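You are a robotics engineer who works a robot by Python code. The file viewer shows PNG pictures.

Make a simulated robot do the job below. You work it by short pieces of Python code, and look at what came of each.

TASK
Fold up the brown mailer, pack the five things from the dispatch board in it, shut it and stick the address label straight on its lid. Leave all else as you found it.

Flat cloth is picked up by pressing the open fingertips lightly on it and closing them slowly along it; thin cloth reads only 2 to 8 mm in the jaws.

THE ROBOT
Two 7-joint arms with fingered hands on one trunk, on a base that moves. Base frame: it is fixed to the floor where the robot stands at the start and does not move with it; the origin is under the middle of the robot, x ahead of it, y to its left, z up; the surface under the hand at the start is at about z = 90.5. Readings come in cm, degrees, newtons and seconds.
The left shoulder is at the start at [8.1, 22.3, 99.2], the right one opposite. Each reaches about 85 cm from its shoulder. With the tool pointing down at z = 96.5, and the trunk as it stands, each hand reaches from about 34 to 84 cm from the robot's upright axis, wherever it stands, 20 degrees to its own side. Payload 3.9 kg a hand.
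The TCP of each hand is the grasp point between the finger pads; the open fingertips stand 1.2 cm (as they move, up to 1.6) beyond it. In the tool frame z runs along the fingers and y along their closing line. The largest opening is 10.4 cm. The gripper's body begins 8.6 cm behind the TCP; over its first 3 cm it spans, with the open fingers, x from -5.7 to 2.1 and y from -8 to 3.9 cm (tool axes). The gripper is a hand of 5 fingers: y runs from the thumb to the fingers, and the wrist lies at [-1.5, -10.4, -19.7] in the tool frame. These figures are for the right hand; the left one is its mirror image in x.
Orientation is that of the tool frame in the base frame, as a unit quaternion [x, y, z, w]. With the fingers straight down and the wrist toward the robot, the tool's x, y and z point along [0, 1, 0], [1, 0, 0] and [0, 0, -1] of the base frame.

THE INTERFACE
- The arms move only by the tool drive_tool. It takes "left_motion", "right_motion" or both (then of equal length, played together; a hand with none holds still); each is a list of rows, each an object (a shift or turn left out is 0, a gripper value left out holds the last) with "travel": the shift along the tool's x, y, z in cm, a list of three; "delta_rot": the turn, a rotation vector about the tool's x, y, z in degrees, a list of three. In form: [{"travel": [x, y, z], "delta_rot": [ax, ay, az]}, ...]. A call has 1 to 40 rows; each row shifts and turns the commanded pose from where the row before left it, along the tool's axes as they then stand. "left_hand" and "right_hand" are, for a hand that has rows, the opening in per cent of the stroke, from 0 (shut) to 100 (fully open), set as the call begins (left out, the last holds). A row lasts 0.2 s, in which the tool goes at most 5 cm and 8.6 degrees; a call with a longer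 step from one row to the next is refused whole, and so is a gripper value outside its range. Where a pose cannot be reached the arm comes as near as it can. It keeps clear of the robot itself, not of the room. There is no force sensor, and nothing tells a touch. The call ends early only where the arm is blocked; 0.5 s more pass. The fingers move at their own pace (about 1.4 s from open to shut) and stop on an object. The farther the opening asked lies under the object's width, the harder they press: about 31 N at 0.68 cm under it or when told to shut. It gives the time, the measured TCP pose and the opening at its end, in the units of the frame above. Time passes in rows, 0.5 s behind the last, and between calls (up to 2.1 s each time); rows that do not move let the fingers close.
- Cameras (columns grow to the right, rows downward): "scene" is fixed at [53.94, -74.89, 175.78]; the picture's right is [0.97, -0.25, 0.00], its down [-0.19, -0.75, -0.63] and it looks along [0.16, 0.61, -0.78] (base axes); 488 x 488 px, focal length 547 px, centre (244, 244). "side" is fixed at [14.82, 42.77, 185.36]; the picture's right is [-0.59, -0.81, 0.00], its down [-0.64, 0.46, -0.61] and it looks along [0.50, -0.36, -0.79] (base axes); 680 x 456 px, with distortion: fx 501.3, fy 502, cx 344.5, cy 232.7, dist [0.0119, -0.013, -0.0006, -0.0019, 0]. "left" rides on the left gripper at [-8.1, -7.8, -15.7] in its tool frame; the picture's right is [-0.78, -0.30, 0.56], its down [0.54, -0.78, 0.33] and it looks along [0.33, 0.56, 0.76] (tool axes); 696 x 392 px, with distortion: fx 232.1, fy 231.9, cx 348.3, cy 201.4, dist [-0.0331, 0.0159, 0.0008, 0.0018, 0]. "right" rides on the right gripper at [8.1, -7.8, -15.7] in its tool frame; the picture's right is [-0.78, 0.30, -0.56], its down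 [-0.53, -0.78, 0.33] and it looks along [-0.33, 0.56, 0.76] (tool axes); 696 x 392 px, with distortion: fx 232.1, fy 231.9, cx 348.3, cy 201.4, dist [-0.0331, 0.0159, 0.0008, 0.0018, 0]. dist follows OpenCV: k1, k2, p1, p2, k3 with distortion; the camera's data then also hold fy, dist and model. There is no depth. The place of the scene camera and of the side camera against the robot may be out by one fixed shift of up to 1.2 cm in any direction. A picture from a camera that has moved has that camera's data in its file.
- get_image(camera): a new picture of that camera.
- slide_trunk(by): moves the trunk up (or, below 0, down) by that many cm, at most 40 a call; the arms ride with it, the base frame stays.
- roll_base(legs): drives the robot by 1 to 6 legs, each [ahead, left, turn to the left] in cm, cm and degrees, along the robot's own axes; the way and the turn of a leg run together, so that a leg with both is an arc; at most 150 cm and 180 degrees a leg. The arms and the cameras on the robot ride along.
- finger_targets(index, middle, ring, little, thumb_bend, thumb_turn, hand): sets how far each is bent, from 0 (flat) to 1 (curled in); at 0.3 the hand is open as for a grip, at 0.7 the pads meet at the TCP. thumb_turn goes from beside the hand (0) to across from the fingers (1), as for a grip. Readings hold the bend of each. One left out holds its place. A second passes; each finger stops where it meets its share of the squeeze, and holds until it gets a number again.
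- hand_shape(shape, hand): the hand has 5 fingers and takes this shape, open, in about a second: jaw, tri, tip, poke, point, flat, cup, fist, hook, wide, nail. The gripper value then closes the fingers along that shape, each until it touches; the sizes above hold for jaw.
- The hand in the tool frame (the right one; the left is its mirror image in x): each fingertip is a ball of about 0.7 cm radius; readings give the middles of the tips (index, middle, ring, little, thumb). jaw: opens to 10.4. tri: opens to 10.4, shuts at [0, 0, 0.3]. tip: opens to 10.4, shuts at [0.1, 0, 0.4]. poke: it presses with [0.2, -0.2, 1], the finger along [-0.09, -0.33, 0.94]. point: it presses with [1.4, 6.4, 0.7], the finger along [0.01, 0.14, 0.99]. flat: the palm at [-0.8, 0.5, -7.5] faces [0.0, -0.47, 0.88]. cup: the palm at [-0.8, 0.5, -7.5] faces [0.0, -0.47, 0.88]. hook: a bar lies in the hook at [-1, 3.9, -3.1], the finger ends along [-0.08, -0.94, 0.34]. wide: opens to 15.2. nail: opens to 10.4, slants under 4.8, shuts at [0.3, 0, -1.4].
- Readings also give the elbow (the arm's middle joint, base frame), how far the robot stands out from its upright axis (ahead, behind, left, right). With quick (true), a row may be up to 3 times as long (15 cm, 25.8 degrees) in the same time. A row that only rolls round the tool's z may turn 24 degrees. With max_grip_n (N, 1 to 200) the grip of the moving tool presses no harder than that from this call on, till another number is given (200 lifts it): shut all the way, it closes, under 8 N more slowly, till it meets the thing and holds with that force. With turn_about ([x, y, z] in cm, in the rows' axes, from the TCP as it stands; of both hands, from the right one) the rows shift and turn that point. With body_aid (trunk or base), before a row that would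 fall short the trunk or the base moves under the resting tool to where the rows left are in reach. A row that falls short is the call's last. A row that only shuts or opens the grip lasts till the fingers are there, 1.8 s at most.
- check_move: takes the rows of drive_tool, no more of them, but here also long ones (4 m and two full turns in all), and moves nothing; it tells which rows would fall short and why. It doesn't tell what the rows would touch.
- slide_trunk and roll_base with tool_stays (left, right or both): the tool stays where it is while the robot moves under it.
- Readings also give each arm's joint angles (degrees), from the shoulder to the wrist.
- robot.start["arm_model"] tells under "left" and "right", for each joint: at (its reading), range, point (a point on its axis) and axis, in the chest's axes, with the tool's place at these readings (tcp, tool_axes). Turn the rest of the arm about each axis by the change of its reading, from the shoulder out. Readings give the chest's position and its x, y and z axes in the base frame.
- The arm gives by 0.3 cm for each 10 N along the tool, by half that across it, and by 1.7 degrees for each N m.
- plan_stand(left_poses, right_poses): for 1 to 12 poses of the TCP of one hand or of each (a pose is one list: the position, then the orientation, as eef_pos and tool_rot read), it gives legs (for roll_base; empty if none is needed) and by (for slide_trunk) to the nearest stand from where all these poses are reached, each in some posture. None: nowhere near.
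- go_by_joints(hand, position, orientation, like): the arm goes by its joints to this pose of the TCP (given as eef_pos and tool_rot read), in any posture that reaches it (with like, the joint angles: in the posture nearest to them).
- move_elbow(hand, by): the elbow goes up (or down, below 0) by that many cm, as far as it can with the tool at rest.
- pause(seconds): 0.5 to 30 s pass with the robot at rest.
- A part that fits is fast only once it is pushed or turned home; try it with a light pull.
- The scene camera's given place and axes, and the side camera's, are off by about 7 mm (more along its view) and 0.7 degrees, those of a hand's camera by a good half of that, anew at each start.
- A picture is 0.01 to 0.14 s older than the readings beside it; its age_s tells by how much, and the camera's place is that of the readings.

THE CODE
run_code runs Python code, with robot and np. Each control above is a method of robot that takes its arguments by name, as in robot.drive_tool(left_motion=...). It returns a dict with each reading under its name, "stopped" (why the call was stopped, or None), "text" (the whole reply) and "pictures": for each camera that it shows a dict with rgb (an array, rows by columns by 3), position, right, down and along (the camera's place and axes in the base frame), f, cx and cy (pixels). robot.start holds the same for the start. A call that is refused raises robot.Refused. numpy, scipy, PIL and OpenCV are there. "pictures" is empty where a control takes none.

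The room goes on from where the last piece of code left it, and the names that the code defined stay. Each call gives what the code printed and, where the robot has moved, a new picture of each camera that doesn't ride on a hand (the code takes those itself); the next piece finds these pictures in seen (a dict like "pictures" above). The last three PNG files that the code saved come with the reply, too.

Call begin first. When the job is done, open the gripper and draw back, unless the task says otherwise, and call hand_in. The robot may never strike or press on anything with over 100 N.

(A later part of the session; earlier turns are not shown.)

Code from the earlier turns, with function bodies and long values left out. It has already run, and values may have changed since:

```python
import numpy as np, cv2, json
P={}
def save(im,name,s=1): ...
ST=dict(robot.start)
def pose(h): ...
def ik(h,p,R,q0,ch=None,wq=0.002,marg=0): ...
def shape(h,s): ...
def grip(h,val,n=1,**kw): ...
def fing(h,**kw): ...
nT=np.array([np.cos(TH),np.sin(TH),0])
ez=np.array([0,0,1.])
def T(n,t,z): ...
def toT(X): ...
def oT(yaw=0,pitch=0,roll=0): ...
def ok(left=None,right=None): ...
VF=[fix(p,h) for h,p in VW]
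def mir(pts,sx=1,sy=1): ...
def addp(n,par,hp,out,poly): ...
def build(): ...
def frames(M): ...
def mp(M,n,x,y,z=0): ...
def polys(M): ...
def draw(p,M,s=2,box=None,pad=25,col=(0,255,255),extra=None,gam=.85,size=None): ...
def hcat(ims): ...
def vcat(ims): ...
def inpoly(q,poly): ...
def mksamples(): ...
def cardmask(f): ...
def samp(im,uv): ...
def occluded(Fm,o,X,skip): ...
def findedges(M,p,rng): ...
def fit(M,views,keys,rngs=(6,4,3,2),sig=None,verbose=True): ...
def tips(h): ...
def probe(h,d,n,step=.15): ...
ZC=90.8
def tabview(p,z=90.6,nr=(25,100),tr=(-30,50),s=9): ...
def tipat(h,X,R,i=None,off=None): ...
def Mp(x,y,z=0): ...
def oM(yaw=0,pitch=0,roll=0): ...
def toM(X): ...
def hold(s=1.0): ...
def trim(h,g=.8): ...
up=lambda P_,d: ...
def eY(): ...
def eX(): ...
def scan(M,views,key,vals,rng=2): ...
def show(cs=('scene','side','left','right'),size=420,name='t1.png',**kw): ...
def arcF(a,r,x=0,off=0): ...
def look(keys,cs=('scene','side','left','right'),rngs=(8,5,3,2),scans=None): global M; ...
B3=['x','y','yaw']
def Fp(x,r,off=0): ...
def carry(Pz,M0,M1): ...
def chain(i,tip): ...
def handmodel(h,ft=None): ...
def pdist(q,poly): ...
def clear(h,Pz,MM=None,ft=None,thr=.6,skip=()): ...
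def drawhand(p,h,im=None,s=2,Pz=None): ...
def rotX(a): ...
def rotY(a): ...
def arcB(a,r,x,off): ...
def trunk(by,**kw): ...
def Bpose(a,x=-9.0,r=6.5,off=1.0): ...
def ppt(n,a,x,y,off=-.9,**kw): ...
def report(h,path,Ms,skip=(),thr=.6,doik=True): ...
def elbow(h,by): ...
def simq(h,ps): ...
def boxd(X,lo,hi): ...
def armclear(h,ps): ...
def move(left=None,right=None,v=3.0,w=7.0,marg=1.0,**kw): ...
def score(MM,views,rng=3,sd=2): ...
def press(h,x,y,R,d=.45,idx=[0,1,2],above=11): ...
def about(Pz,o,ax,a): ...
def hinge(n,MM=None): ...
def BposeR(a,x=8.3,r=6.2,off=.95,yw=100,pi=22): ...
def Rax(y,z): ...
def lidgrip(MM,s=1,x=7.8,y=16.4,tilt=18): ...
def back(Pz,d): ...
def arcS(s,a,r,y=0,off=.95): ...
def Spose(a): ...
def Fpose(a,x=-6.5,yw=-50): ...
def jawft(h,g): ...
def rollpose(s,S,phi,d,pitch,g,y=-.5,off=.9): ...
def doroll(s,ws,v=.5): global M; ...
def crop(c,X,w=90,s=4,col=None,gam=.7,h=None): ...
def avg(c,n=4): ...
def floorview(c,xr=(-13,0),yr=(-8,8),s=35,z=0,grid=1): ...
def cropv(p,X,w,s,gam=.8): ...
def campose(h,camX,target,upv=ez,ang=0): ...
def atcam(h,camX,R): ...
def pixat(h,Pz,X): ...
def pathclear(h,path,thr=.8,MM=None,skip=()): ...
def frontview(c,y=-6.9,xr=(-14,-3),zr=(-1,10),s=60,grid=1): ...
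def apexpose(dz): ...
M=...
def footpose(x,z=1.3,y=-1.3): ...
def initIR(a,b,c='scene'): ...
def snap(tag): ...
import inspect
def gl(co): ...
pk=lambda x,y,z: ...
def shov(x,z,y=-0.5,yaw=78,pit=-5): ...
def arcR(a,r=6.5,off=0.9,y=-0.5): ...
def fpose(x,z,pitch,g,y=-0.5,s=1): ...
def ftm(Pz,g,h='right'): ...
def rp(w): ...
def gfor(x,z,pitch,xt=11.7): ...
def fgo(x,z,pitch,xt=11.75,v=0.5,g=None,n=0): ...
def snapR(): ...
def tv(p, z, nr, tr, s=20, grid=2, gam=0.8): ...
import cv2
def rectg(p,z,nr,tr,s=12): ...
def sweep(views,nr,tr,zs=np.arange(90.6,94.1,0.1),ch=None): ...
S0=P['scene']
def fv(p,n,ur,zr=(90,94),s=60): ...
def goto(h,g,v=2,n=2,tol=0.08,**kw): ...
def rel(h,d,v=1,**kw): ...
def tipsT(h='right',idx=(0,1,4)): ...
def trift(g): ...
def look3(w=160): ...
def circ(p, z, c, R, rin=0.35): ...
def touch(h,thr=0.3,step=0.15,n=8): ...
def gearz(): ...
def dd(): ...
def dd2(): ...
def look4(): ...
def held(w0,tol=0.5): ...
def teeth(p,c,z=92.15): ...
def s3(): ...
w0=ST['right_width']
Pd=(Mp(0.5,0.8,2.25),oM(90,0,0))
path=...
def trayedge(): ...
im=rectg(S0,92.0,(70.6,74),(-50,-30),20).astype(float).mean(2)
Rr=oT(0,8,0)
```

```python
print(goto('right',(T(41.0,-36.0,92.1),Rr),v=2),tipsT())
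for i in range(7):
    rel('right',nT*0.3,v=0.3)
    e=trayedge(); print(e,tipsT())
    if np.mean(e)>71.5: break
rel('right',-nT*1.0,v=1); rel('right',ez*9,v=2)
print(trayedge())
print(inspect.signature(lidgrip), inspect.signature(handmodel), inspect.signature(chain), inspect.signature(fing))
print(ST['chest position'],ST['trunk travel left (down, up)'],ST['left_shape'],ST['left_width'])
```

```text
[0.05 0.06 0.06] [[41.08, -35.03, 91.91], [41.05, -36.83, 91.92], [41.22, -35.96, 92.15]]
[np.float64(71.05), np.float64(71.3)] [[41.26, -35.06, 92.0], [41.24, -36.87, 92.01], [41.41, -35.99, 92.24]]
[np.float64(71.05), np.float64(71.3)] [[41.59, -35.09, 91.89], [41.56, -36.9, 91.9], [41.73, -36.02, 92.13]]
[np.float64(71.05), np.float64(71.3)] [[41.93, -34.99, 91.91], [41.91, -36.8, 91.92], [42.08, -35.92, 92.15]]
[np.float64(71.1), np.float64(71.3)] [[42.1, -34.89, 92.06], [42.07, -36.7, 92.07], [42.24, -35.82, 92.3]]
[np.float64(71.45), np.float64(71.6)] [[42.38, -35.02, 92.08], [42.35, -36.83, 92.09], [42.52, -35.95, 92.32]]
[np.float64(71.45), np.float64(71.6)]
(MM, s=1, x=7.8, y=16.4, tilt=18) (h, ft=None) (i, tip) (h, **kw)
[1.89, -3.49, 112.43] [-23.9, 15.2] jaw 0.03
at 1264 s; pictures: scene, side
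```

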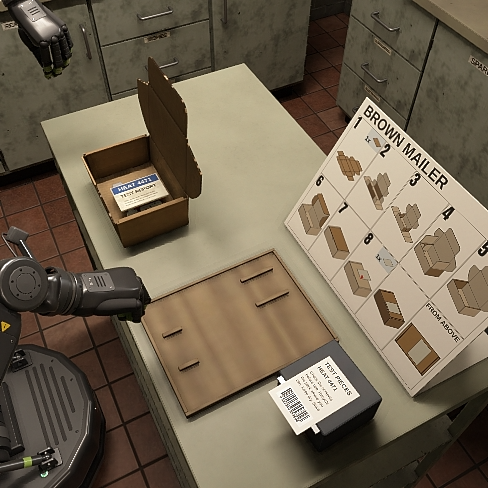

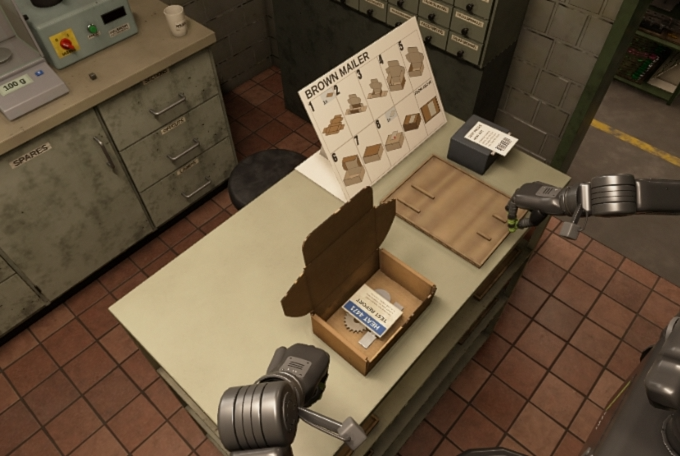

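```python
def lidfr(th=None,B=None):
    B=M['B'] if B is None else B
    th=(M['B']+M['L']-90) if th is None else th
    H=Mp(0,6.9+7.3*np.cos(np.radians(B)),7.3*np.sin(np.radians(B)))
    t_=np.radians(th)
    er=-eY()*np.sin(t_)+ez*np.cos(t_); ew=-eY()*np.cos(t_)-ez*np.sin(t_)
    return H,er,ew
def Lq(X,w,r,th=None,B=None):
    H,er,ew=lidfr(th,B); return H+eX()*X+ew*w+er*r
def toL(p,th=None,B=None):
    H,er,ew=lidfr(th,B); d=p-H; return np.array([d@eX(),d@ew,d@er]).round(2)
def shake(s,a,th=0):
    """hand on side s pointing inward along X, turned by a toward the lid's outside (a>0) ; index on top; tilted with the lid by th"""
    H,er,ew=lidfr(th); a=np.radians(a)
    z=-s*eX()*np.cos(a)-ew*np.sin(a); y=s*eX()*np.sin(a)-ew*np.cos(a)
    return Rax(y,z)
def trif(h,g):
    f_=trift(g).copy() if g>=35 else trift(35).copy()
    if g<35:
        k=(35-g)*0.05; f_[[0,1],1]-=k; f_[4,1]+=k
    if h=='left': f_[:,0]*=-1
    return f_
look(B3+['F','B','L','LT','LL','LR'])
Rb=shake(-1,50); print(Rb.as_matrix().round(2))
Pblk=(Lq(-7,1.15,9),Rb)
print(clear('left',Pblk,ft=trif('left',0),thr=1.5))
Lpre=[(T(44,16,111),shake(-1,35,45)),(Lq(-11,7,10),Rb),Pblk]
print(ok(left=Lpre))
def tuckpose(phi,w=4.8,pitch=22,yaw=10,X=1.5,th=None,off=0.75):
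    H,er,ew=lidfr(th); a=np.radians(phi)
    d=er*np.cos(a)+ew*np.sin(a); nrm=er*np.sin(a)-ew*np.cos(a)
    tip=H+eX()*X+er*13.4+d*w+nrm*off
    Rr=oM(yaw,pitch,0); f_=trif('right',100)
    return (tip-Rr.apply((f_[0]+f_[1])/2),Rr)
TP=[tuckpose(a) for a in (-20,0,20,40,60,80,97)]
print(ok(right=[(T(46,-20,118),oT(10,20,0)),up(TP[0],5)]+TP))
for a,Pz in zip((-20,0,20,40,60,80,97),TP):
    MM=dict(M); MM['LT']=max(a,0); print(a,toM(Pz[0]).round(1),clear('right',Pz,MM,ft=trif('right',100),thr=1.0))
```

```text
fit 1114 0.48 {'x': 52.73, 'y': 7.98, 'yaw': 12.5, 'F': 84.3, 'B': 85.3, 'L': -1.5, 'LT': 2.6, 'LL': 1.8, 'LR': 1.2}
[[ 0.    0.46  0.89]
 [ 0.    0.89 -0.46]
 [-1.    0.    0.  ]]
{'L': ('mid1', -0.7), 'LL': ('mid1', -0.7)}
left hand would fall short: row 2 (row 2: joint 5 at its end (1 is at the shoulder); short by 0.6 cm and 2.0 degrees; another posture of the arm reaches the last pose; with body_aid the robot looks for a place from which the rows are in reach)
False
True
-20 [ 2.4  6.3 22.7] {'LT': ('idx1', -0.9)}
0 [ 2.4  4.8 23.4] {'LT': ('idx2', -0.8)}
20 [ 2.4  3.1 23.6] {'LT': ('idx2', -0.8)}
40 [ 2.4  1.4 23.1] {'LT': ('idx2', -0.4)}
60 [ 2.4  0.1 22.2] {'LT': ('idx2', -0.3)}
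80 [ 2.4 -0.9 20.8] {'LT': ('idx2', -0.2)}
97 [ 2.4 -1.3 19.4] {'LT': ('idx2', -0.1)}
at 1264 s; pictures: scene, side
```

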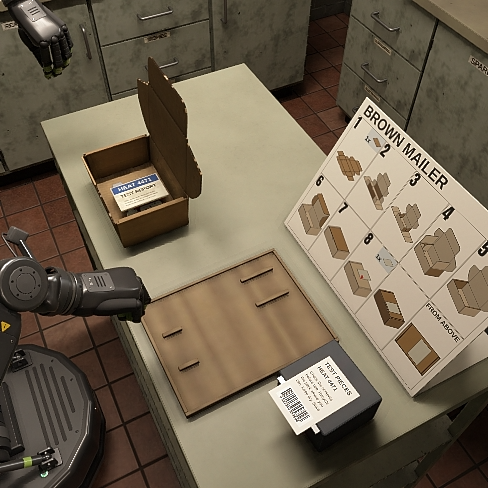

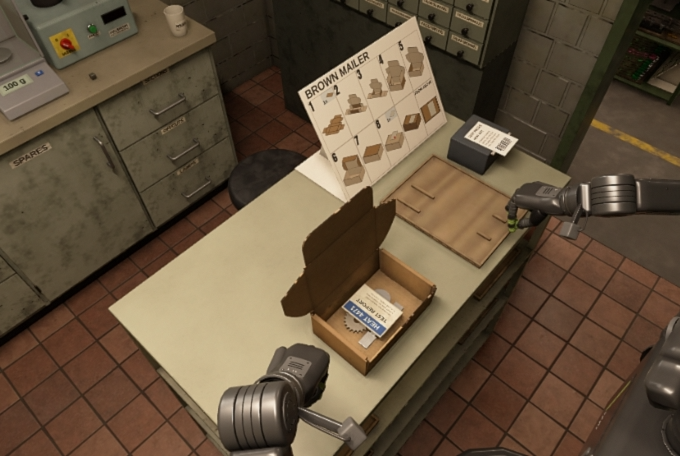

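```python
shape('left','point'); hold(0.8)
ftP=np.array(ST['left_fingertips']); print(ftP)
ql=np.array(ST['left_joint angles'])
for yaw in (-20,-30,-40):
  for pit in (45,55,65):
    Rr=oM(yaw,pit,0); Pz=(Lq(-7.8,0.8,9)-Rr.apply(ftP[0]),Rr)
    MM=dict(M); MM['LT']=100
    q_,e_=ik('left',Pz[0],Pz[1],ql)
    print(yaw,pit,clear('left',Pz,MM,ft=ftP,thr=1.5),q_.round(),round(e_,3))
```

```text
[[-1.42  6.23  0.04]
 [ 1.02 -0.64 -5.76]
 [ 2.54 -1.04 -6.18]
 [ 3.71 -1.   -6.65]
 [-1.84  3.05 -2.61]]
-20 45 {'L': ('idx2', 0.1), 'LT': ('idx0', 0.6), 'LL': ('idx2', 1.3)} [ 48.  39. -39. 124.  14. -57.  43.] 0.003
-20 55 {'L': ('idx2', 0.1), 'LT': ('idx0', 1.5), 'LL': ('idx2', 1.3)} [ 28.  17. -17. 123.  12. -47.  14.] 0.003
-20 65 {'L': ('idx2', 0.1), 'LL': ('idx2', 1.3)} [ 20.   2.  -7. 118.  24. -32. -14.] 0.003
-30 45 {'L': ('idx2', 0.1), 'LT': ('idx0', 0.8), 'LL': ('idx2', 1.3)} [ 46.  41. -32. 119.  33. -45.  27.] 0.003
-30 55 {'L': ('idx2', 0.1), 'LL': ('idx2', 1.3)} [ 31.  25. -17. 118.  34. -39.   5.] 0.002
-30 65 {'L': ('idx2', 0.1), 'LL': ('idx2', 1.3)} [ 72.  54. -85. 114. 131.  35. -59.] 0.003
-40 45 {'L': ('idx2', 0.1), 'LT': ('idx0', 1.2), 'LL': ('idx2', 1.2)} [ 55.  50. -44. 112.  55. -30.  15.] 0.003
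-40 55 {'L': ('idx2', 0.1), 'LL': ('idx2', 1.2)} [ 40.  41. -29. 111.  57. -24.  -1.] 0.003
-40 65 {'L': ('idx2', 0.1), 'LL': ('ring0', 1.1)} [ 62.  54. -69. 107. 105.  16. -35.] 0.001
at 1267 s; pictures: scene, side
```

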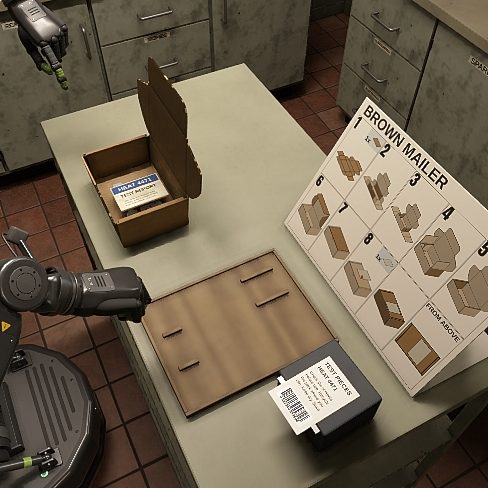

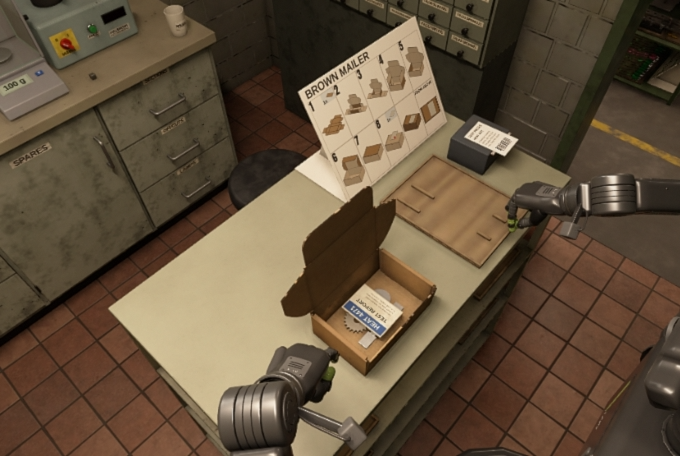

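```python
Rr=oM(-38,48,0); Pblk=(Lq(-7.8,0.75,9.3)-Rr.apply(ftP[0]),Rr)
Lpre=[(T(45,15,106),oM(-50,25,0)),(Pblk[0]-Rr.apply([0,0,5]),Rr),Pblk]
print(ok(left=Lpre), pathclear('left',[pose('left')]+Lpre[:2],thr=1.5))
TW=[(-28,5.6,4),(-5,5.6,4),(15,5.5,6),(35,5.4,9),(55,5.3,13),(75,5.2,17),(97,5.2,20)]
TP=[tuckpose(a,w,p) for a,w,p in TW]
Rpre=[(T(45,-28,112),oT(10,10,0)),(Mp(8,0,31),oM(10,4,0)),up(TP[0],5)]
print(ok(right=Rpre+TP))
for (a,w,p),Pz in zip(TW,TP):
    MM=dict(M); MM['LT']=max(a,0); print(a,toM(Pz[0]).round(1),clear('right',Pz,MM,ft=trif('right',100),thr=1.0))
print([clear('right',Pz,ft=trif('right',100),thr=1.5) for Pz in Rpre])
q=np.array(ST['right_joint angles'])
for Pz in Rpre+TP:
    q,e_=ik('right',Pz[0],Pz[1],q); print(q.round(),round(e_,3))
```

```text
True {}
True
-28 [ 2.5  7.  24.7] {'LT': ('ring1', 0.6)}
-5 [ 2.5  5.  25.9] {'LT': ('idx2', -0.5)}
15 [ 2.5  3.1 25.9] {'LT': ('idx2', -0.6)}
35 [ 2.5  1.3 25.1] {'LT': ('idx2', -0.3)}
55 [ 2.4 -0.2 23.7] {'LT': ('idx2', -0.3)}
75 [ 2.4 -1.2 21.8] {'LT': ('idx2', -0.2)}
97 [ 2.4 -1.8 19.6] {'LT': ('idx2', -0.1)}
[{}, {}, {}]
[107.  68. -66. 125.  79. -85.  48.] 0.001
[122.  28. -75.  88.  82. -93.  51.] 0.001
[121.  15. -80.  69.  79. -85.  45.] 0.001
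[117.  18. -83.  77.  77. -82.  50.] 0.0
[120.  19. -84.  80.  79. -83.  53.] 0.0
[121.  22. -85.  87.  78. -82.  57.] 0.0
[122.  24. -86.  95.  76. -81.  63.] 0.0
[122.  27. -87. 104.  71. -80.  70.] 0.0
[121.  29. -89. 111.  64. -79.  77.] 0.0
[119.  30. -91. 116.  58. -79.  82.] 0.0
at 1267 s; pictures: scene, side
```

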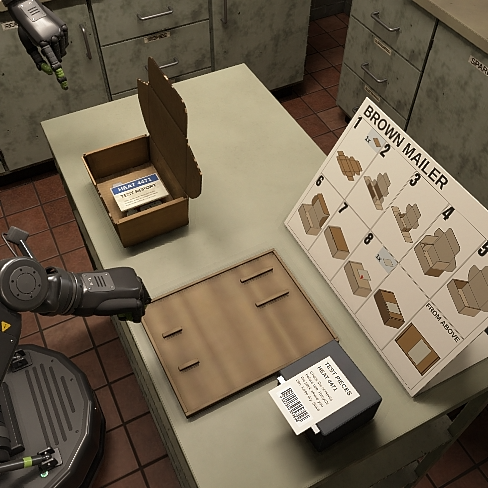

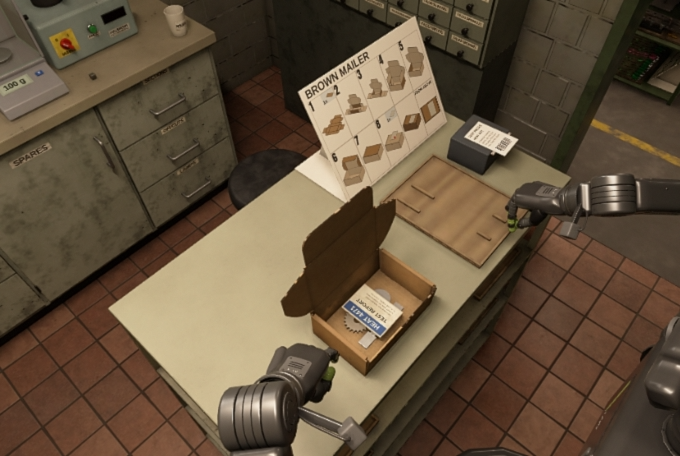

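```python
move(left=Lpre[:2],v=2.5); print(ST['left_elbow'])
print(goto('left',Pblk,v=1), toL(tips('left')[0]))
move(right=Rpre,v=3,rh=100); hold(0.5)
move(right=TP[0],v=1.2)
print([toL(t) for t in np.array(tips('right'))[[0,1,4]]])
move(right=TP[1:4],v=0.7,w=3)
M['LT']=40
look(['LT','L','B'],rngs=(14,10,6,4,3,2))
show()
```

```text
left [ 52.03  22.08 106.11] err [-0.06  0.12 -0.03] 0.1 w 9.58 q [ 75  65 -68 120  36 -19  49]
[9.03, 50.67, 108.03]
[ 0.08 -0.06 -0.01] [-7.71  0.68  9.29]
right [ 59.92   7.28 120.89] err [-0.14  0.2   0.36] 0.1 w 9.73 q [118  14 -72  69  73 -91  44]
right [ 60.03   7.23 115.66] err [-0.03  0.15  0.13] 0.1 w 9.73 q [113  17 -75  77  71 -88  49]
[array([ 0.6 , -3.01, 18.13]), array([ 2.26, -3.6 , 18.1 ]), array([ 3.25,  8.05, 16.21])]
right [ 54.51   6.02 116.18] err [0.   0.16 0.27] 0.3 w 9.59 q [114  22 -73  95  68 -91  60]
fit 704 0.86 {'LT': -1.3, 'L': 6.7, 'B': 87.1}
at 1281 s; pictures: scene, side, t1.png
```

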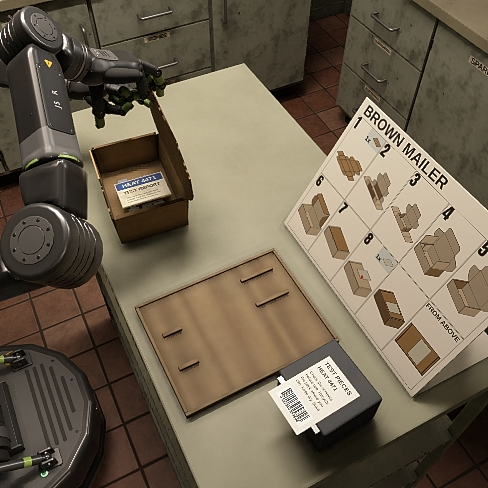

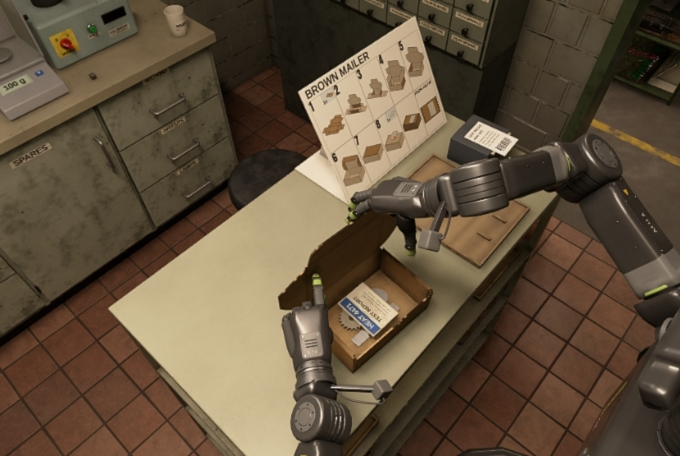

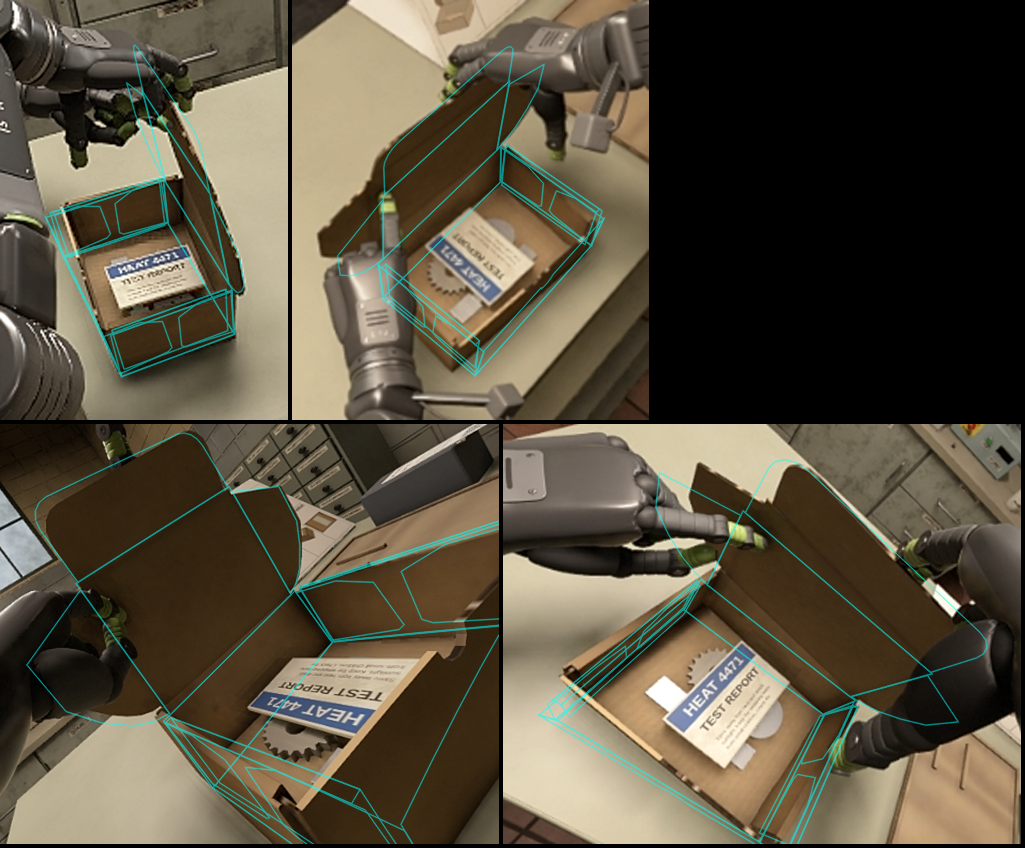

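```python
Mb=dict(M)
M.update(yaw=3,LT=15,L=8,B=84); c_=Mp(0,0,0)
M['x']+=0.9; 
look(B3,rngs=(16,12,8,5,3))
look(B3+['LT','L','B','F'],rngs=(12,8,5,3,2))
look(B3+['LT','L','B','F','rx','z'],rngs=(5,3,2))
print(toT(Mp(0,0,0)), toL(tips('left')[0]),[toL(t) for t in np.array(tips('right'))[[0,1,4]]])
show()
```

```text
fit 1077 0.65 {'x': 53.62, 'y': 8.76, 'yaw': 6.1}
fit 1045 0.48 {'x': 53.56, 'y': 8.74, 'yaw': 6.3, 'LT': 13.1, 'L': 10.7, 'B': 82.8, 'F': 85.1}
fit 1035 0.48 {'x': 53.57, 'y': 8.74, 'yaw': 6.3, 'LT': 11.6, 'L': 11.6, 'B': 82.4, 'F': 85.3, 'rx': 0.0, 'z': 90.73}
[54.19775819 -2.96812607 90.73464284] [-8.01  1.32  9.42] [array([ 0.34,  0.47, 19.07]), array([ 2.13, -0.08, 18.81]), array([ 4.32, 11.53, 17.92])]
at 1282 s; pictures: t1.png
```

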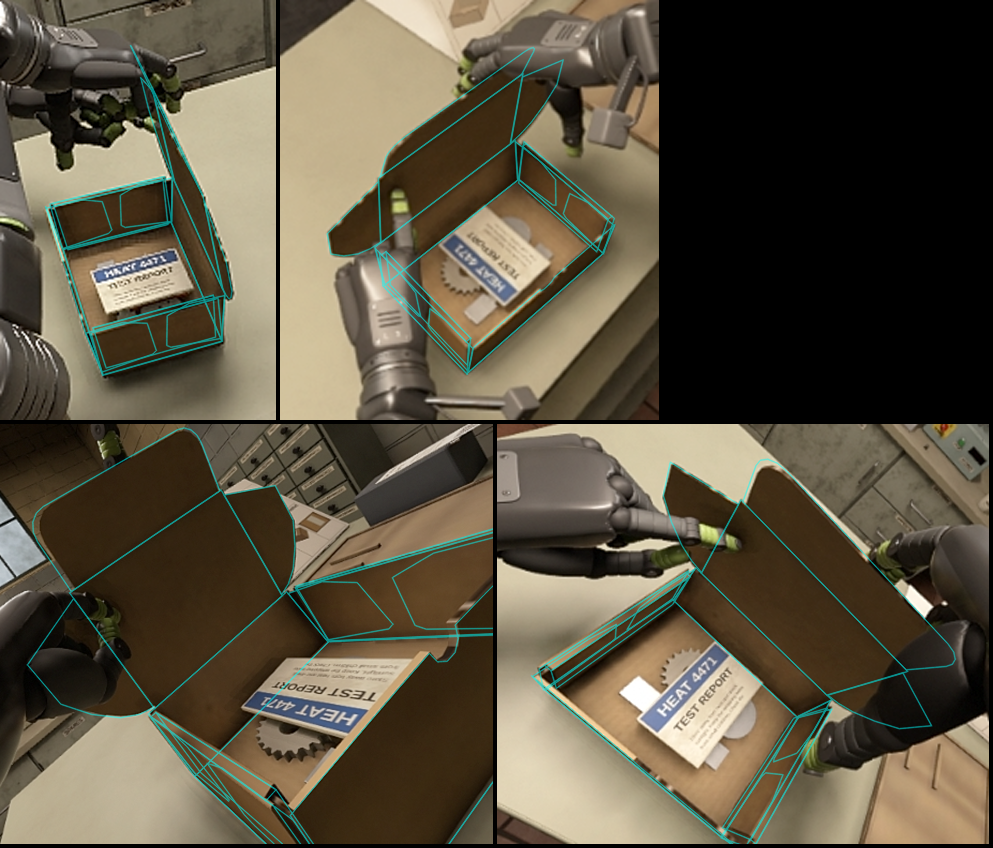

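```python
M.update(z=ZC,rx=0)
move(right=[TP[2],TP[1],TP[0],up(TP[0],5)],v=1.2,w=4)
M.update(LT=2,L=2)
look(B3+['LT','L','B','F'],rngs=(12,8,5,3,2))
hm=handmodel('right',trif('right',100)); print(type(hm), len(hm), hm[0] if not isinstance(hm,dict) else list(hm.items())[:2])
if isinstance(hm,tuple): print([np.shape(x) for x in hm])
```

```text
right [ 60.26   7.44 120.92] err [0.2  0.36 0.39] 0.4 w 9.71 q [118  13 -72  68  73 -91  43]
fit 1146 0.5 {'x': 53.62, 'y': 8.75, 'yaw': 6.0, 'LT': 2.2, 'L': 2.1, 'B': 83.9, 'F': 84.3}
<class 'tuple'> 3 [[ 8.00000000e-01  2.30000000e+00 -8.70000000e+00]
 [ 8.02401642e-01  2.82759230e+00 -7.66243719e+00]
 [ 8.04803285e-01  3.35518461e+00 -6.62487437e+00]
 [ 8.07204927e-01  3.88277691e+00 -5.58731156e+00]
 [ 8.09606569e-01  4.41036922e+00 -4.54974875e+00]
 [ 8.09606569e-01  4.41036922e+00 -4.54974875e+00]
 [ 8.11014625e-01  4.62655606e+00 -3.90608558e+00]
 [ 8.12422681e-01  4.84274291e+00 -3.26242242e+00]
 [ 8.13830736e-01  5.05892975e+00 -2.61875926e+00]
 [ 8.15238792e-01  5.27511659e+00 -1.97509610e+00]
 [ 8.15238792e-01  5.27511659e+00 -1.97509610e+00]
 [ 8.16429094e-01  5.38633744e+00 -1.40382207e+00]
 [ 8.17619396e-01  5.49755830e+00 -8.32548049e-01]
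 [ 8.18809698e-01  5.60877915e+00 -2.61274024e-01]
 [ 8.20000000e-01  5.72000000e+00  3.10000000e-01]
 [-7.00000000e-02 -4.80000000e+00 -1.28000000e+01]
 [ 1.04000000e-01 -3.38000000e+00 -1.19800000e+01]
 [ 2.78000000e-01 -1.96000000e+00 -1.11600000e+01]
 [ 4.52000000e-01 -5.40000000e-01 -1.03400000e+01]
 [ 6.26000000e-01  8.80000000e-01 -9.52000000e+00]
 [ 8.00000000e-01  2.30000000e+00 -8.70000000e+00]
 [-1.10000000e+00  2.60000000e+00 -8.70000000e+00]
 [-1.07938467e+00  3.44352792e+00 -7.76424594e+00]
 [-1.05876934e+00  4.28705585e+00 -6.82849189e+00]
 [-1.03815401e+00  5.13058377e+00 -5.89273783e+00]
 [-1.01753868e+00  5.97411169e+00 -4.95698378e+00]
 [-1.01753868e+00  5.97411169e+00 -4.95698378e+00]
 [-1.00470848e+00  6.12480190e+00 -4.23771134e+00]
 [-9.91878284e-01  6.27549211e+00 -3.51843889e+00]
 [-9.79048088e-01  6.42618232e+00 -2.79916645e+00]
 [-9.66217892e-01  6.57687253e+00 -2.07989401e+00]
 [-9.66217892e-01  6.57687253e+00 -2.07989401e+00]
 [-9.57163419e-01  6.41015440e+00 -1.47242051e+00]
 [-9.48108946e-01  6.24343626e+00 -8.64947004e-01]
 [-9.39054473e-01  6.07671813e+00 -2.57473502e-01]
 [-9.30000000e-01  5.91000000e+00  3.50000000e-01]
 [-1.11500000e+00 -4.80000000e+00 -1.28000000e+01]
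 [-1.11200000e+00 -3.32000000e+00 -1.19800000e+01]
 [-1.10900000e+00 -1.84000000e+00 -1.11600000e+01]
 [-1.10600000e+00 -3.60000000e-01 -1.03400000e+01]
 [-1.10300000e+00  1.12000000e+00 -9.52000000e+00]
 [-1.10000000e+00  2.60000000e+00 -8.70000000e+00]
 [-2.80000000e+00  2.40000000e+00 -9.00000000e+00]
 [-2.75400133e+00  2.60417958e+00 -7.82448700e+00]
 [-2.70800265e+00  2.80835915e+00 -6.64897399e+00]
 [-2.66200398e+00  3.01253873e+00 -5.47346099e+00]
 [-2.61600531e+00  3.21671831e+00 -4.29794798e+00]
 [-2.61600531e+00  3.21671831e+00 -4.29794798e+00]
 [-2.57910397e+00  2.55023964e+00 -4.09905926e+00]
 [-2.54220263e+00  1.88376097e+00 -3.90017054e+00]
 [-2.50530128e+00  1.21728230e+00 -3.70128182e+00]
 [-2.46839994e+00  5.50803625e-01 -3.50239310e+00]
 [-2.46839994e+00  5.50803625e-01 -3.50239310e+00]
 [-2.47879996e+00  2.35602719e-01 -4.00929482e+00]
 [-2.48919997e+00 -7.95981873e-02 -4.51619655e+00]
 [-2.49959999e+00 -3.94799094e-01 -5.02309827e+00]
 [-2.51000000e+00 -7.10000000e-01 -5.53000000e+00]
 [-2.05000000e+00 -4.80000000e+00 -1.28000000e+01]
 [-2.20000000e+00 -3.36000000e+00 -1.20400000e+01]
 [-2.35000000e+00 -1.92000000e+00 -1.12800000e+01]
 [-2.50000000e+00 -4.80000000e-01 -1.05200000e+01]
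 [-2.65000000e+00  9.60000000e-01 -9.76000000e+00]
 [-2.80000000e+00  2.40000000e+00 -9.00000000e+00]
 [-4.40000000e+00  2.00000000e+00 -9.30000000e+00]
 [-4.28032343e+00  2.15576605e+00 -8.34805543e+00]
 [-4.16064687e+00  2.31153211e+00 -7.39611087e+00]
 [-4.04097030e+00  2.46729816e+00 -6.44416630e+00]
 [-3.92129373e+00  2.62306421e+00 -5.49222174e+00]
 [-3.92129373e+00  2.62306421e+00 -5.49222174e+00]
 [-3.82512674e+00  2.10212051e+00 -5.29008671e+00]
 [-3.72895975e+00  1.58117681e+00 -5.08795169e+00]
 [-3.63279276e+00  1.06023310e+00 -4.88581667e+00]
 [-3.53662576e+00  5.39289401e-01 -4.68368164e+00]
 [-3.53662576e+00  5.39289401e-01 -4.68368164e+00]
 [-3.54746932e+00  2.11967051e-01 -5.04276123e+00]
 [-3.55831288e+00 -1.15355299e-01 -5.40184082e+00]
 [-3.56915644e+00 -4.42677650e-01 -5.76092041e+00]
 [-3.58000000e+00 -7.70000000e-01 -6.12000000e+00]
 [-2.93000000e+00 -4.80000000e+00 -1.28000000e+01]
 [-3.22400000e+00 -3.44000000e+00 -1.21000000e+01]
 [-3.51800000e+00 -2.08000000e+00 -1.14000000e+01]
 [-3.81200000e+00 -7.20000000e-01 -1.07000000e+01]
 [-4.10600000e+00  6.40000000e-01 -1.00000000e+01]
 [-4.40000000e+00  2.00000000e+00 -9.30000000e+00]
 [ 0.00000000e+00 -2.00000000e+00 -1.08000000e+01]
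 [-3.99640792e-03 -2.52085819e+00 -9.74118426e+00]
 [-7.99281584e-03 -3.04171637e+00 -8.68236851e+00]
 [-1.19892238e-02 -3.56257456e+00 -7.62355277e+00]
 [-1.59856317e-02 -4.08343275e+00 -6.56473703e+00]
 [-1.59856317e-02 -4.08343275e+00 -6.56473703e+00]
 [-1.97023007e-02 -4.43164168e+00 -5.53027631e+00]
 [-2.34189697e-02 -4.77985061e+00 -4.49581559e+00]
 [-2.71356387e-02 -5.12805953e+00 -3.46135487e+00]
 [-3.08523078e-02 -5.47626846e+00 -2.42689415e+00]
 [-3.08523078e-02 -5.47626846e+00 -2.42689415e+00]
 [-3.31392308e-02 -5.61470135e+00 -1.76267062e+00]
 [-3.54261539e-02 -5.75313423e+00 -1.09844708e+00]
 [-3.77130769e-02 -5.89156712e+00 -4.34223538e-01]
 [-4.00000000e-02 -6.03000000e+00  2.30000000e-01]
 [-1.50000000e+00 -5.70000000e+00 -1.35000000e+01]
 [-1.50000000e+00 -6.65000000e+00 -1.47500000e+01]
 [-1.50000000e+00 -7.60000000e+00 -1.60000000e+01]
 [-1.50000000e+00 -1.04000000e+01 -1.97000000e+01]
 [ 8.60000000e+00 -8.60000000e+00 -1.68000000e+01]
 [ 8.60000000e+00 -8.60000000e+00 -1.68000000e+01]
 [ 6.88000000e+00 -8.48000000e+00 -1.67400000e+01]
 [ 5.16000000e+00 -8.36000000e+00 -1.66800000e+01]
 [ 3.44000000e+00 -8.24000000e+00 -1.66200000e+01]
 [ 1.72000000e+00 -8.12000000e+00 -1.65600000e+01]
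 [ 0.00000000e+00 -8.00000000e+00 -1.65000000e+01]]
[(110, 3), (110,), (110,)]
at 1285 s; pictures: scene, side
```

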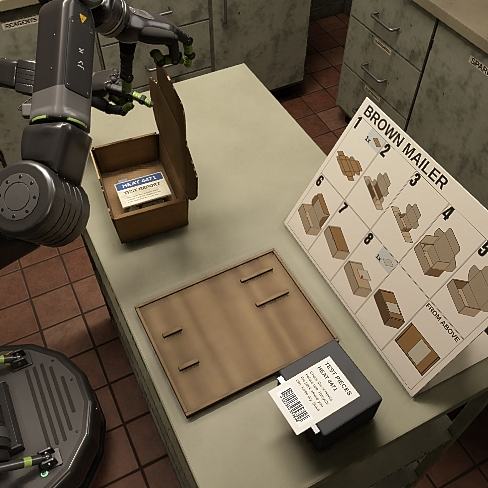

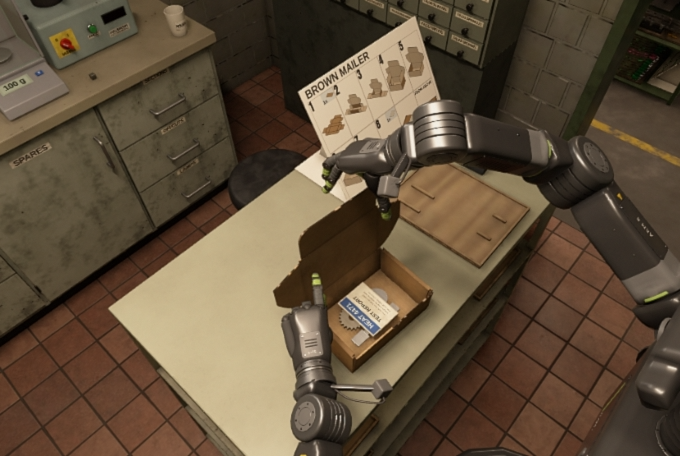

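```python
def hh(Pl,ftl,Pr,ftr):
    a,ra,na=handmodel('left',ftl); b,rb,nb=handmodel('right',ftr)
    A_=Pl[0]+Pl[1].apply(a); B_=Pr[0]+Pr[1].apply(b)
    D=np.linalg.norm(A_[:,None]-B_[None],axis=2)-ra[:,None]-rb[None]
    i,j=np.unravel_index(np.argmin(D),D.shape); return (round(float(D[i,j]),1),str(na[i]),str(nb[j]))
TH=10
def blk(r,th=TH,X=-8.2,yaw=-45,pit=58):
    Rr=oM(yaw,pit,0); return (Lq(X,0.7,r,th)-Rr.apply(ftP[0]),Rr)
def tuckpose(phi,w=4.8,pitch=22,yaw=22,X=-7.3,th=TH,off=0.75):
    H,er,ew=lidfr(th); a=np.radians(phi)
    d=er*np.cos(a)+ew*np.sin(a); nrm=er*np.sin(a)-ew*np.cos(a)
    tip=H+eX()*X+er*13.4+d*w+nrm*off
    Rr=oM(yaw,pitch,0); f_=trif('right',100)
    return (tip-Rr.apply(f_[0]),Rr)
TW=[(-28,5.6,4,-4,11.8),(-5,5.6,4,TH,11.8),(15,5.6,6,TH,11.8),(35,5.5,8,TH,11.8),(55,5.5,10,TH,11.8),(75,5.4,12,TH,11.0),(97,5.4,14,TH,10.2)]
for a,w,p,th,r in TW:
    MM=dict(M); MM['LT']=max(a,0); MM['L']=th+90-M['B']
    Pl=blk(r); Pr=tuckpose(a,w,p,th=th)
    print(a,clear('right',Pr,MM,ft=trif('right',100),thr=1.0),clear('left',Pl,MM,ft=ftP,thr=1.0),hh(Pl,ftP,Pr,trif('right',100)))
print(ok(left=[blk(11.8),blk(10.2)]),ok(right=[up(tuckpose(-28,5.6,4,th=-4),5)]+[tuckpose(a,w,p,th=th) for a,w,p,th,r in TW]))
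```

```text
-28 {'LT': ('ring1', 0.3)} {} (7.4, 'idx2', 'thumb2')
-5 {'LT': ('idx2', 0.2)} {'L': ('idx2', 0.0), 'LT': ('idx2', 0.9), 'LL': ('idx2', 0.7)} (5.8, 'idx2', 'idx2')
15 {'LT': ('idx2', -0.1)} {'L': ('idx2', 0.0), 'LT': ('idx2', 0.9), 'LL': ('idx2', 0.7)} (5.2, 'idx1', 'idx2')
35 {'LT': ('idx2', -0.1)} {'L': ('idx2', 0.0), 'LT': ('idx2', 0.9), 'LL': ('idx2', 0.7)} (4.5, 'idx1', 'idx2')
55 {'LT': ('idx2', -0.1)} {'L': ('idx2', 0.0), 'LT': ('idx1', 0.8), 'LL': ('idx2', 0.7)} (3.8, 'idx1', 'idx2')
75 {'LT': ('idx2', -0.1)} {'L': ('idx2', 0.0), 'LL': ('idx2', 0.7)} (3.6, 'idx1', 'idx2')
97 {'LT': ('mid2', -0.3)} {'L': ('idx2', 0.0), 'LT': ('idx1', 1.0), 'LL': ('idx2', 0.7)} (3.2, 'idx1', 'idx2')
True True
at 1287 s; pictures: scene, side
```

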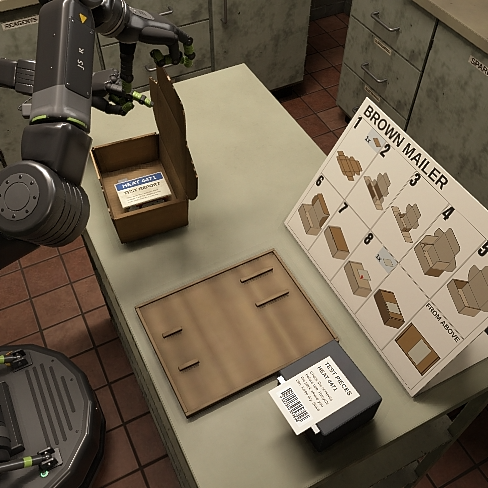

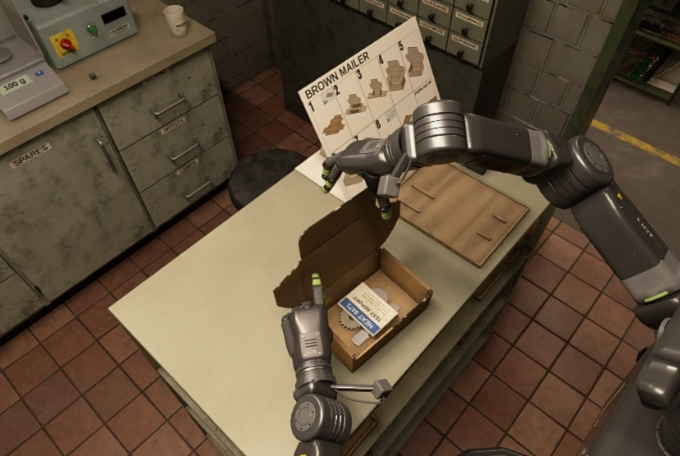

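```python
print(goto('left',blk(11.8),v=1))
P0=tuckpose(-32,5.6,4,th=-4)
move(right=[up(P0,5.5),P0],v=1.5)
move(right=[tuckpose(-10,5.6,4,th=0)]+[tuckpose(a,w,p,th=th) for a,w,p,th,r in TW[1:4]],v=0.7,w=3)
M.update(LT=28,L=18)
look(B3+['LT','L','B'],rngs=(14,10,6,4,3,2))
print(toL(tips('left')[0]),[toL(t) for t in np.array(tips('right'))[[0,1]]])
show()
```

```text
[ 0.01 -0.05 -0.15]
right [ 60.53  14.   115.84] err [-0.1   0.1   0.41] 0.1 w 9.71 q [112   6 -74  63  70 -83  42]
right [ 50.37  13.08 115.51] err [0.19 0.26 0.32] 0.6 w 9.86 q [112  13 -73  93  67 -90  63]
fit 1033 0.47 {'x': 53.61, 'y': 8.75, 'yaw': 5.6, 'LT': 25.9, 'L': 15.4, 'B': 84.6}
[-8.1   0.99 11.67] [array([-7.69,  1.99, 18.77]), array([-5.95,  1.31, 18.46])]
at 1299 s; pictures: scene, side, t1.png
```

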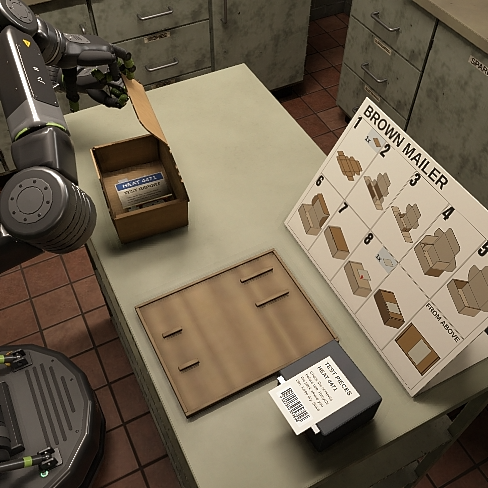

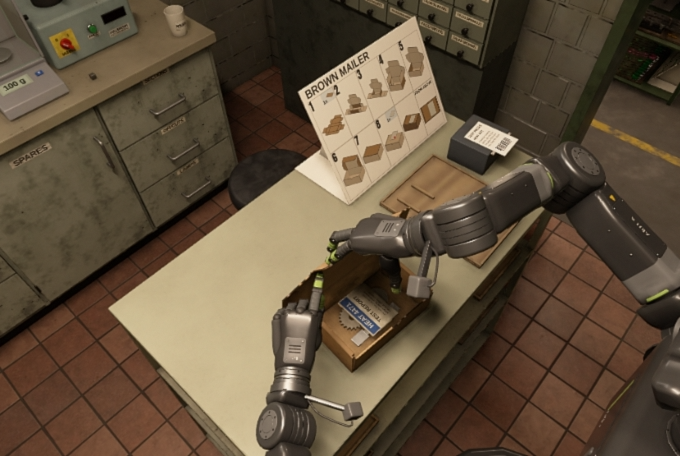

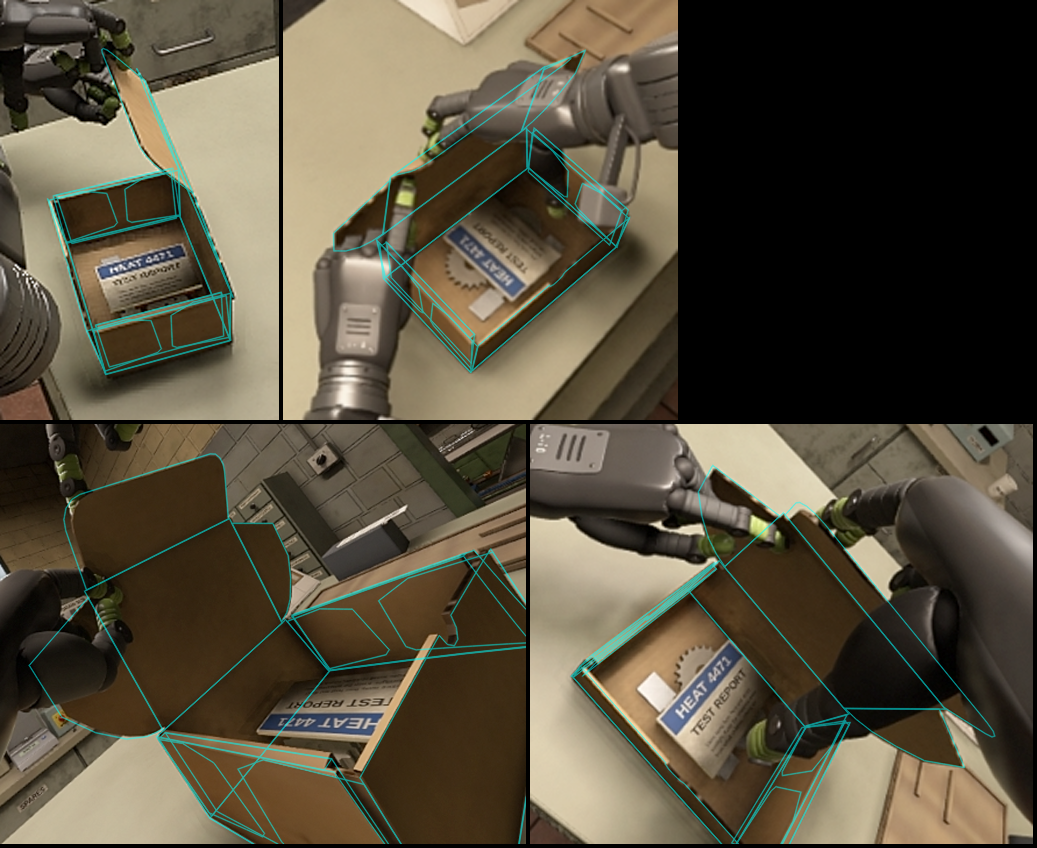

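```python
move(right=[tuckpose(45,5.4,9),tuckpose(58,5.3,10)],v=0.6,w=3)
M.update(LT=52); look(B3+['LT','L','B'],rngs=(10,6,4,3,2))
move(right=[tuckpose(68,5.3,11),tuckpose(78,5.2,12)],left=[blk(11.5),blk(11.1)],v=0.6,w=3)
M.update(LT=74); look(B3+['LT','L','B'],rngs=(10,6,4,3,2))
move(right=[tuckpose(88,5.2,13),tuckpose(97,5.2,14)],left=[blk(10.8),blk(10.5)],v=0.6,w=3)
M.update(LT=94); look(B3+['LT','L','B'],rngs=(10,6,4,3,2))
print(toL(tips('left')[0]),[toL(t) for t in np.array(tips('right'))[[0,1]]])
show()
```

```text
right [ 48.97  12.88 113.72] err [0.1  0.16 0.46] 0.6 w 9.71 q [110  14 -74 100  63 -90  68]
fit 1024 0.49 {'x': 53.83, 'y': 8.73, 'yaw': 5.7, 'LT': 52.1, 'L': 12.4, 'B': 86.4}
left [ 55.87  20.45 103.73] err [-0.18 -0.12  0.1 ] 0.2 w 9.62 q [ 77  58 -81 102  35  12  45]
right [ 48.36  12.7  111.84] err [0.02 0.08 0.51] 0.6 w 9.72 q [108  15 -76 104  60 -90  72]
fit 957 0.49 {'x': 53.62, 'y': 8.82, 'yaw': 5.9, 'LT': 73.8, 'L': 10.4, 'B': 86.9}
left [ 55.62  20.59 103.05] err [-0.23 -0.08  0.  ] 0.1 w 9.62 q [ 76  58 -80 102  35  12  44]
right [ 48.03  12.77 109.75] err [-0.03  0.07  0.35] 0.3 w 9.56 q [106  16 -77 108  56 -89  75]
fit 954 0.51 {'x': 53.77, 'y': 8.77, 'yaw': 5.7, 'LT': 94.4, 'L': 13.1, 'B': 86.5}
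[-8.3   1.3  10.63] [array([-7.61,  5.48, 13.93]), array([-5.93,  4.69, 13.75])]
at 1307 s; pictures: scene, side, t1.png
```

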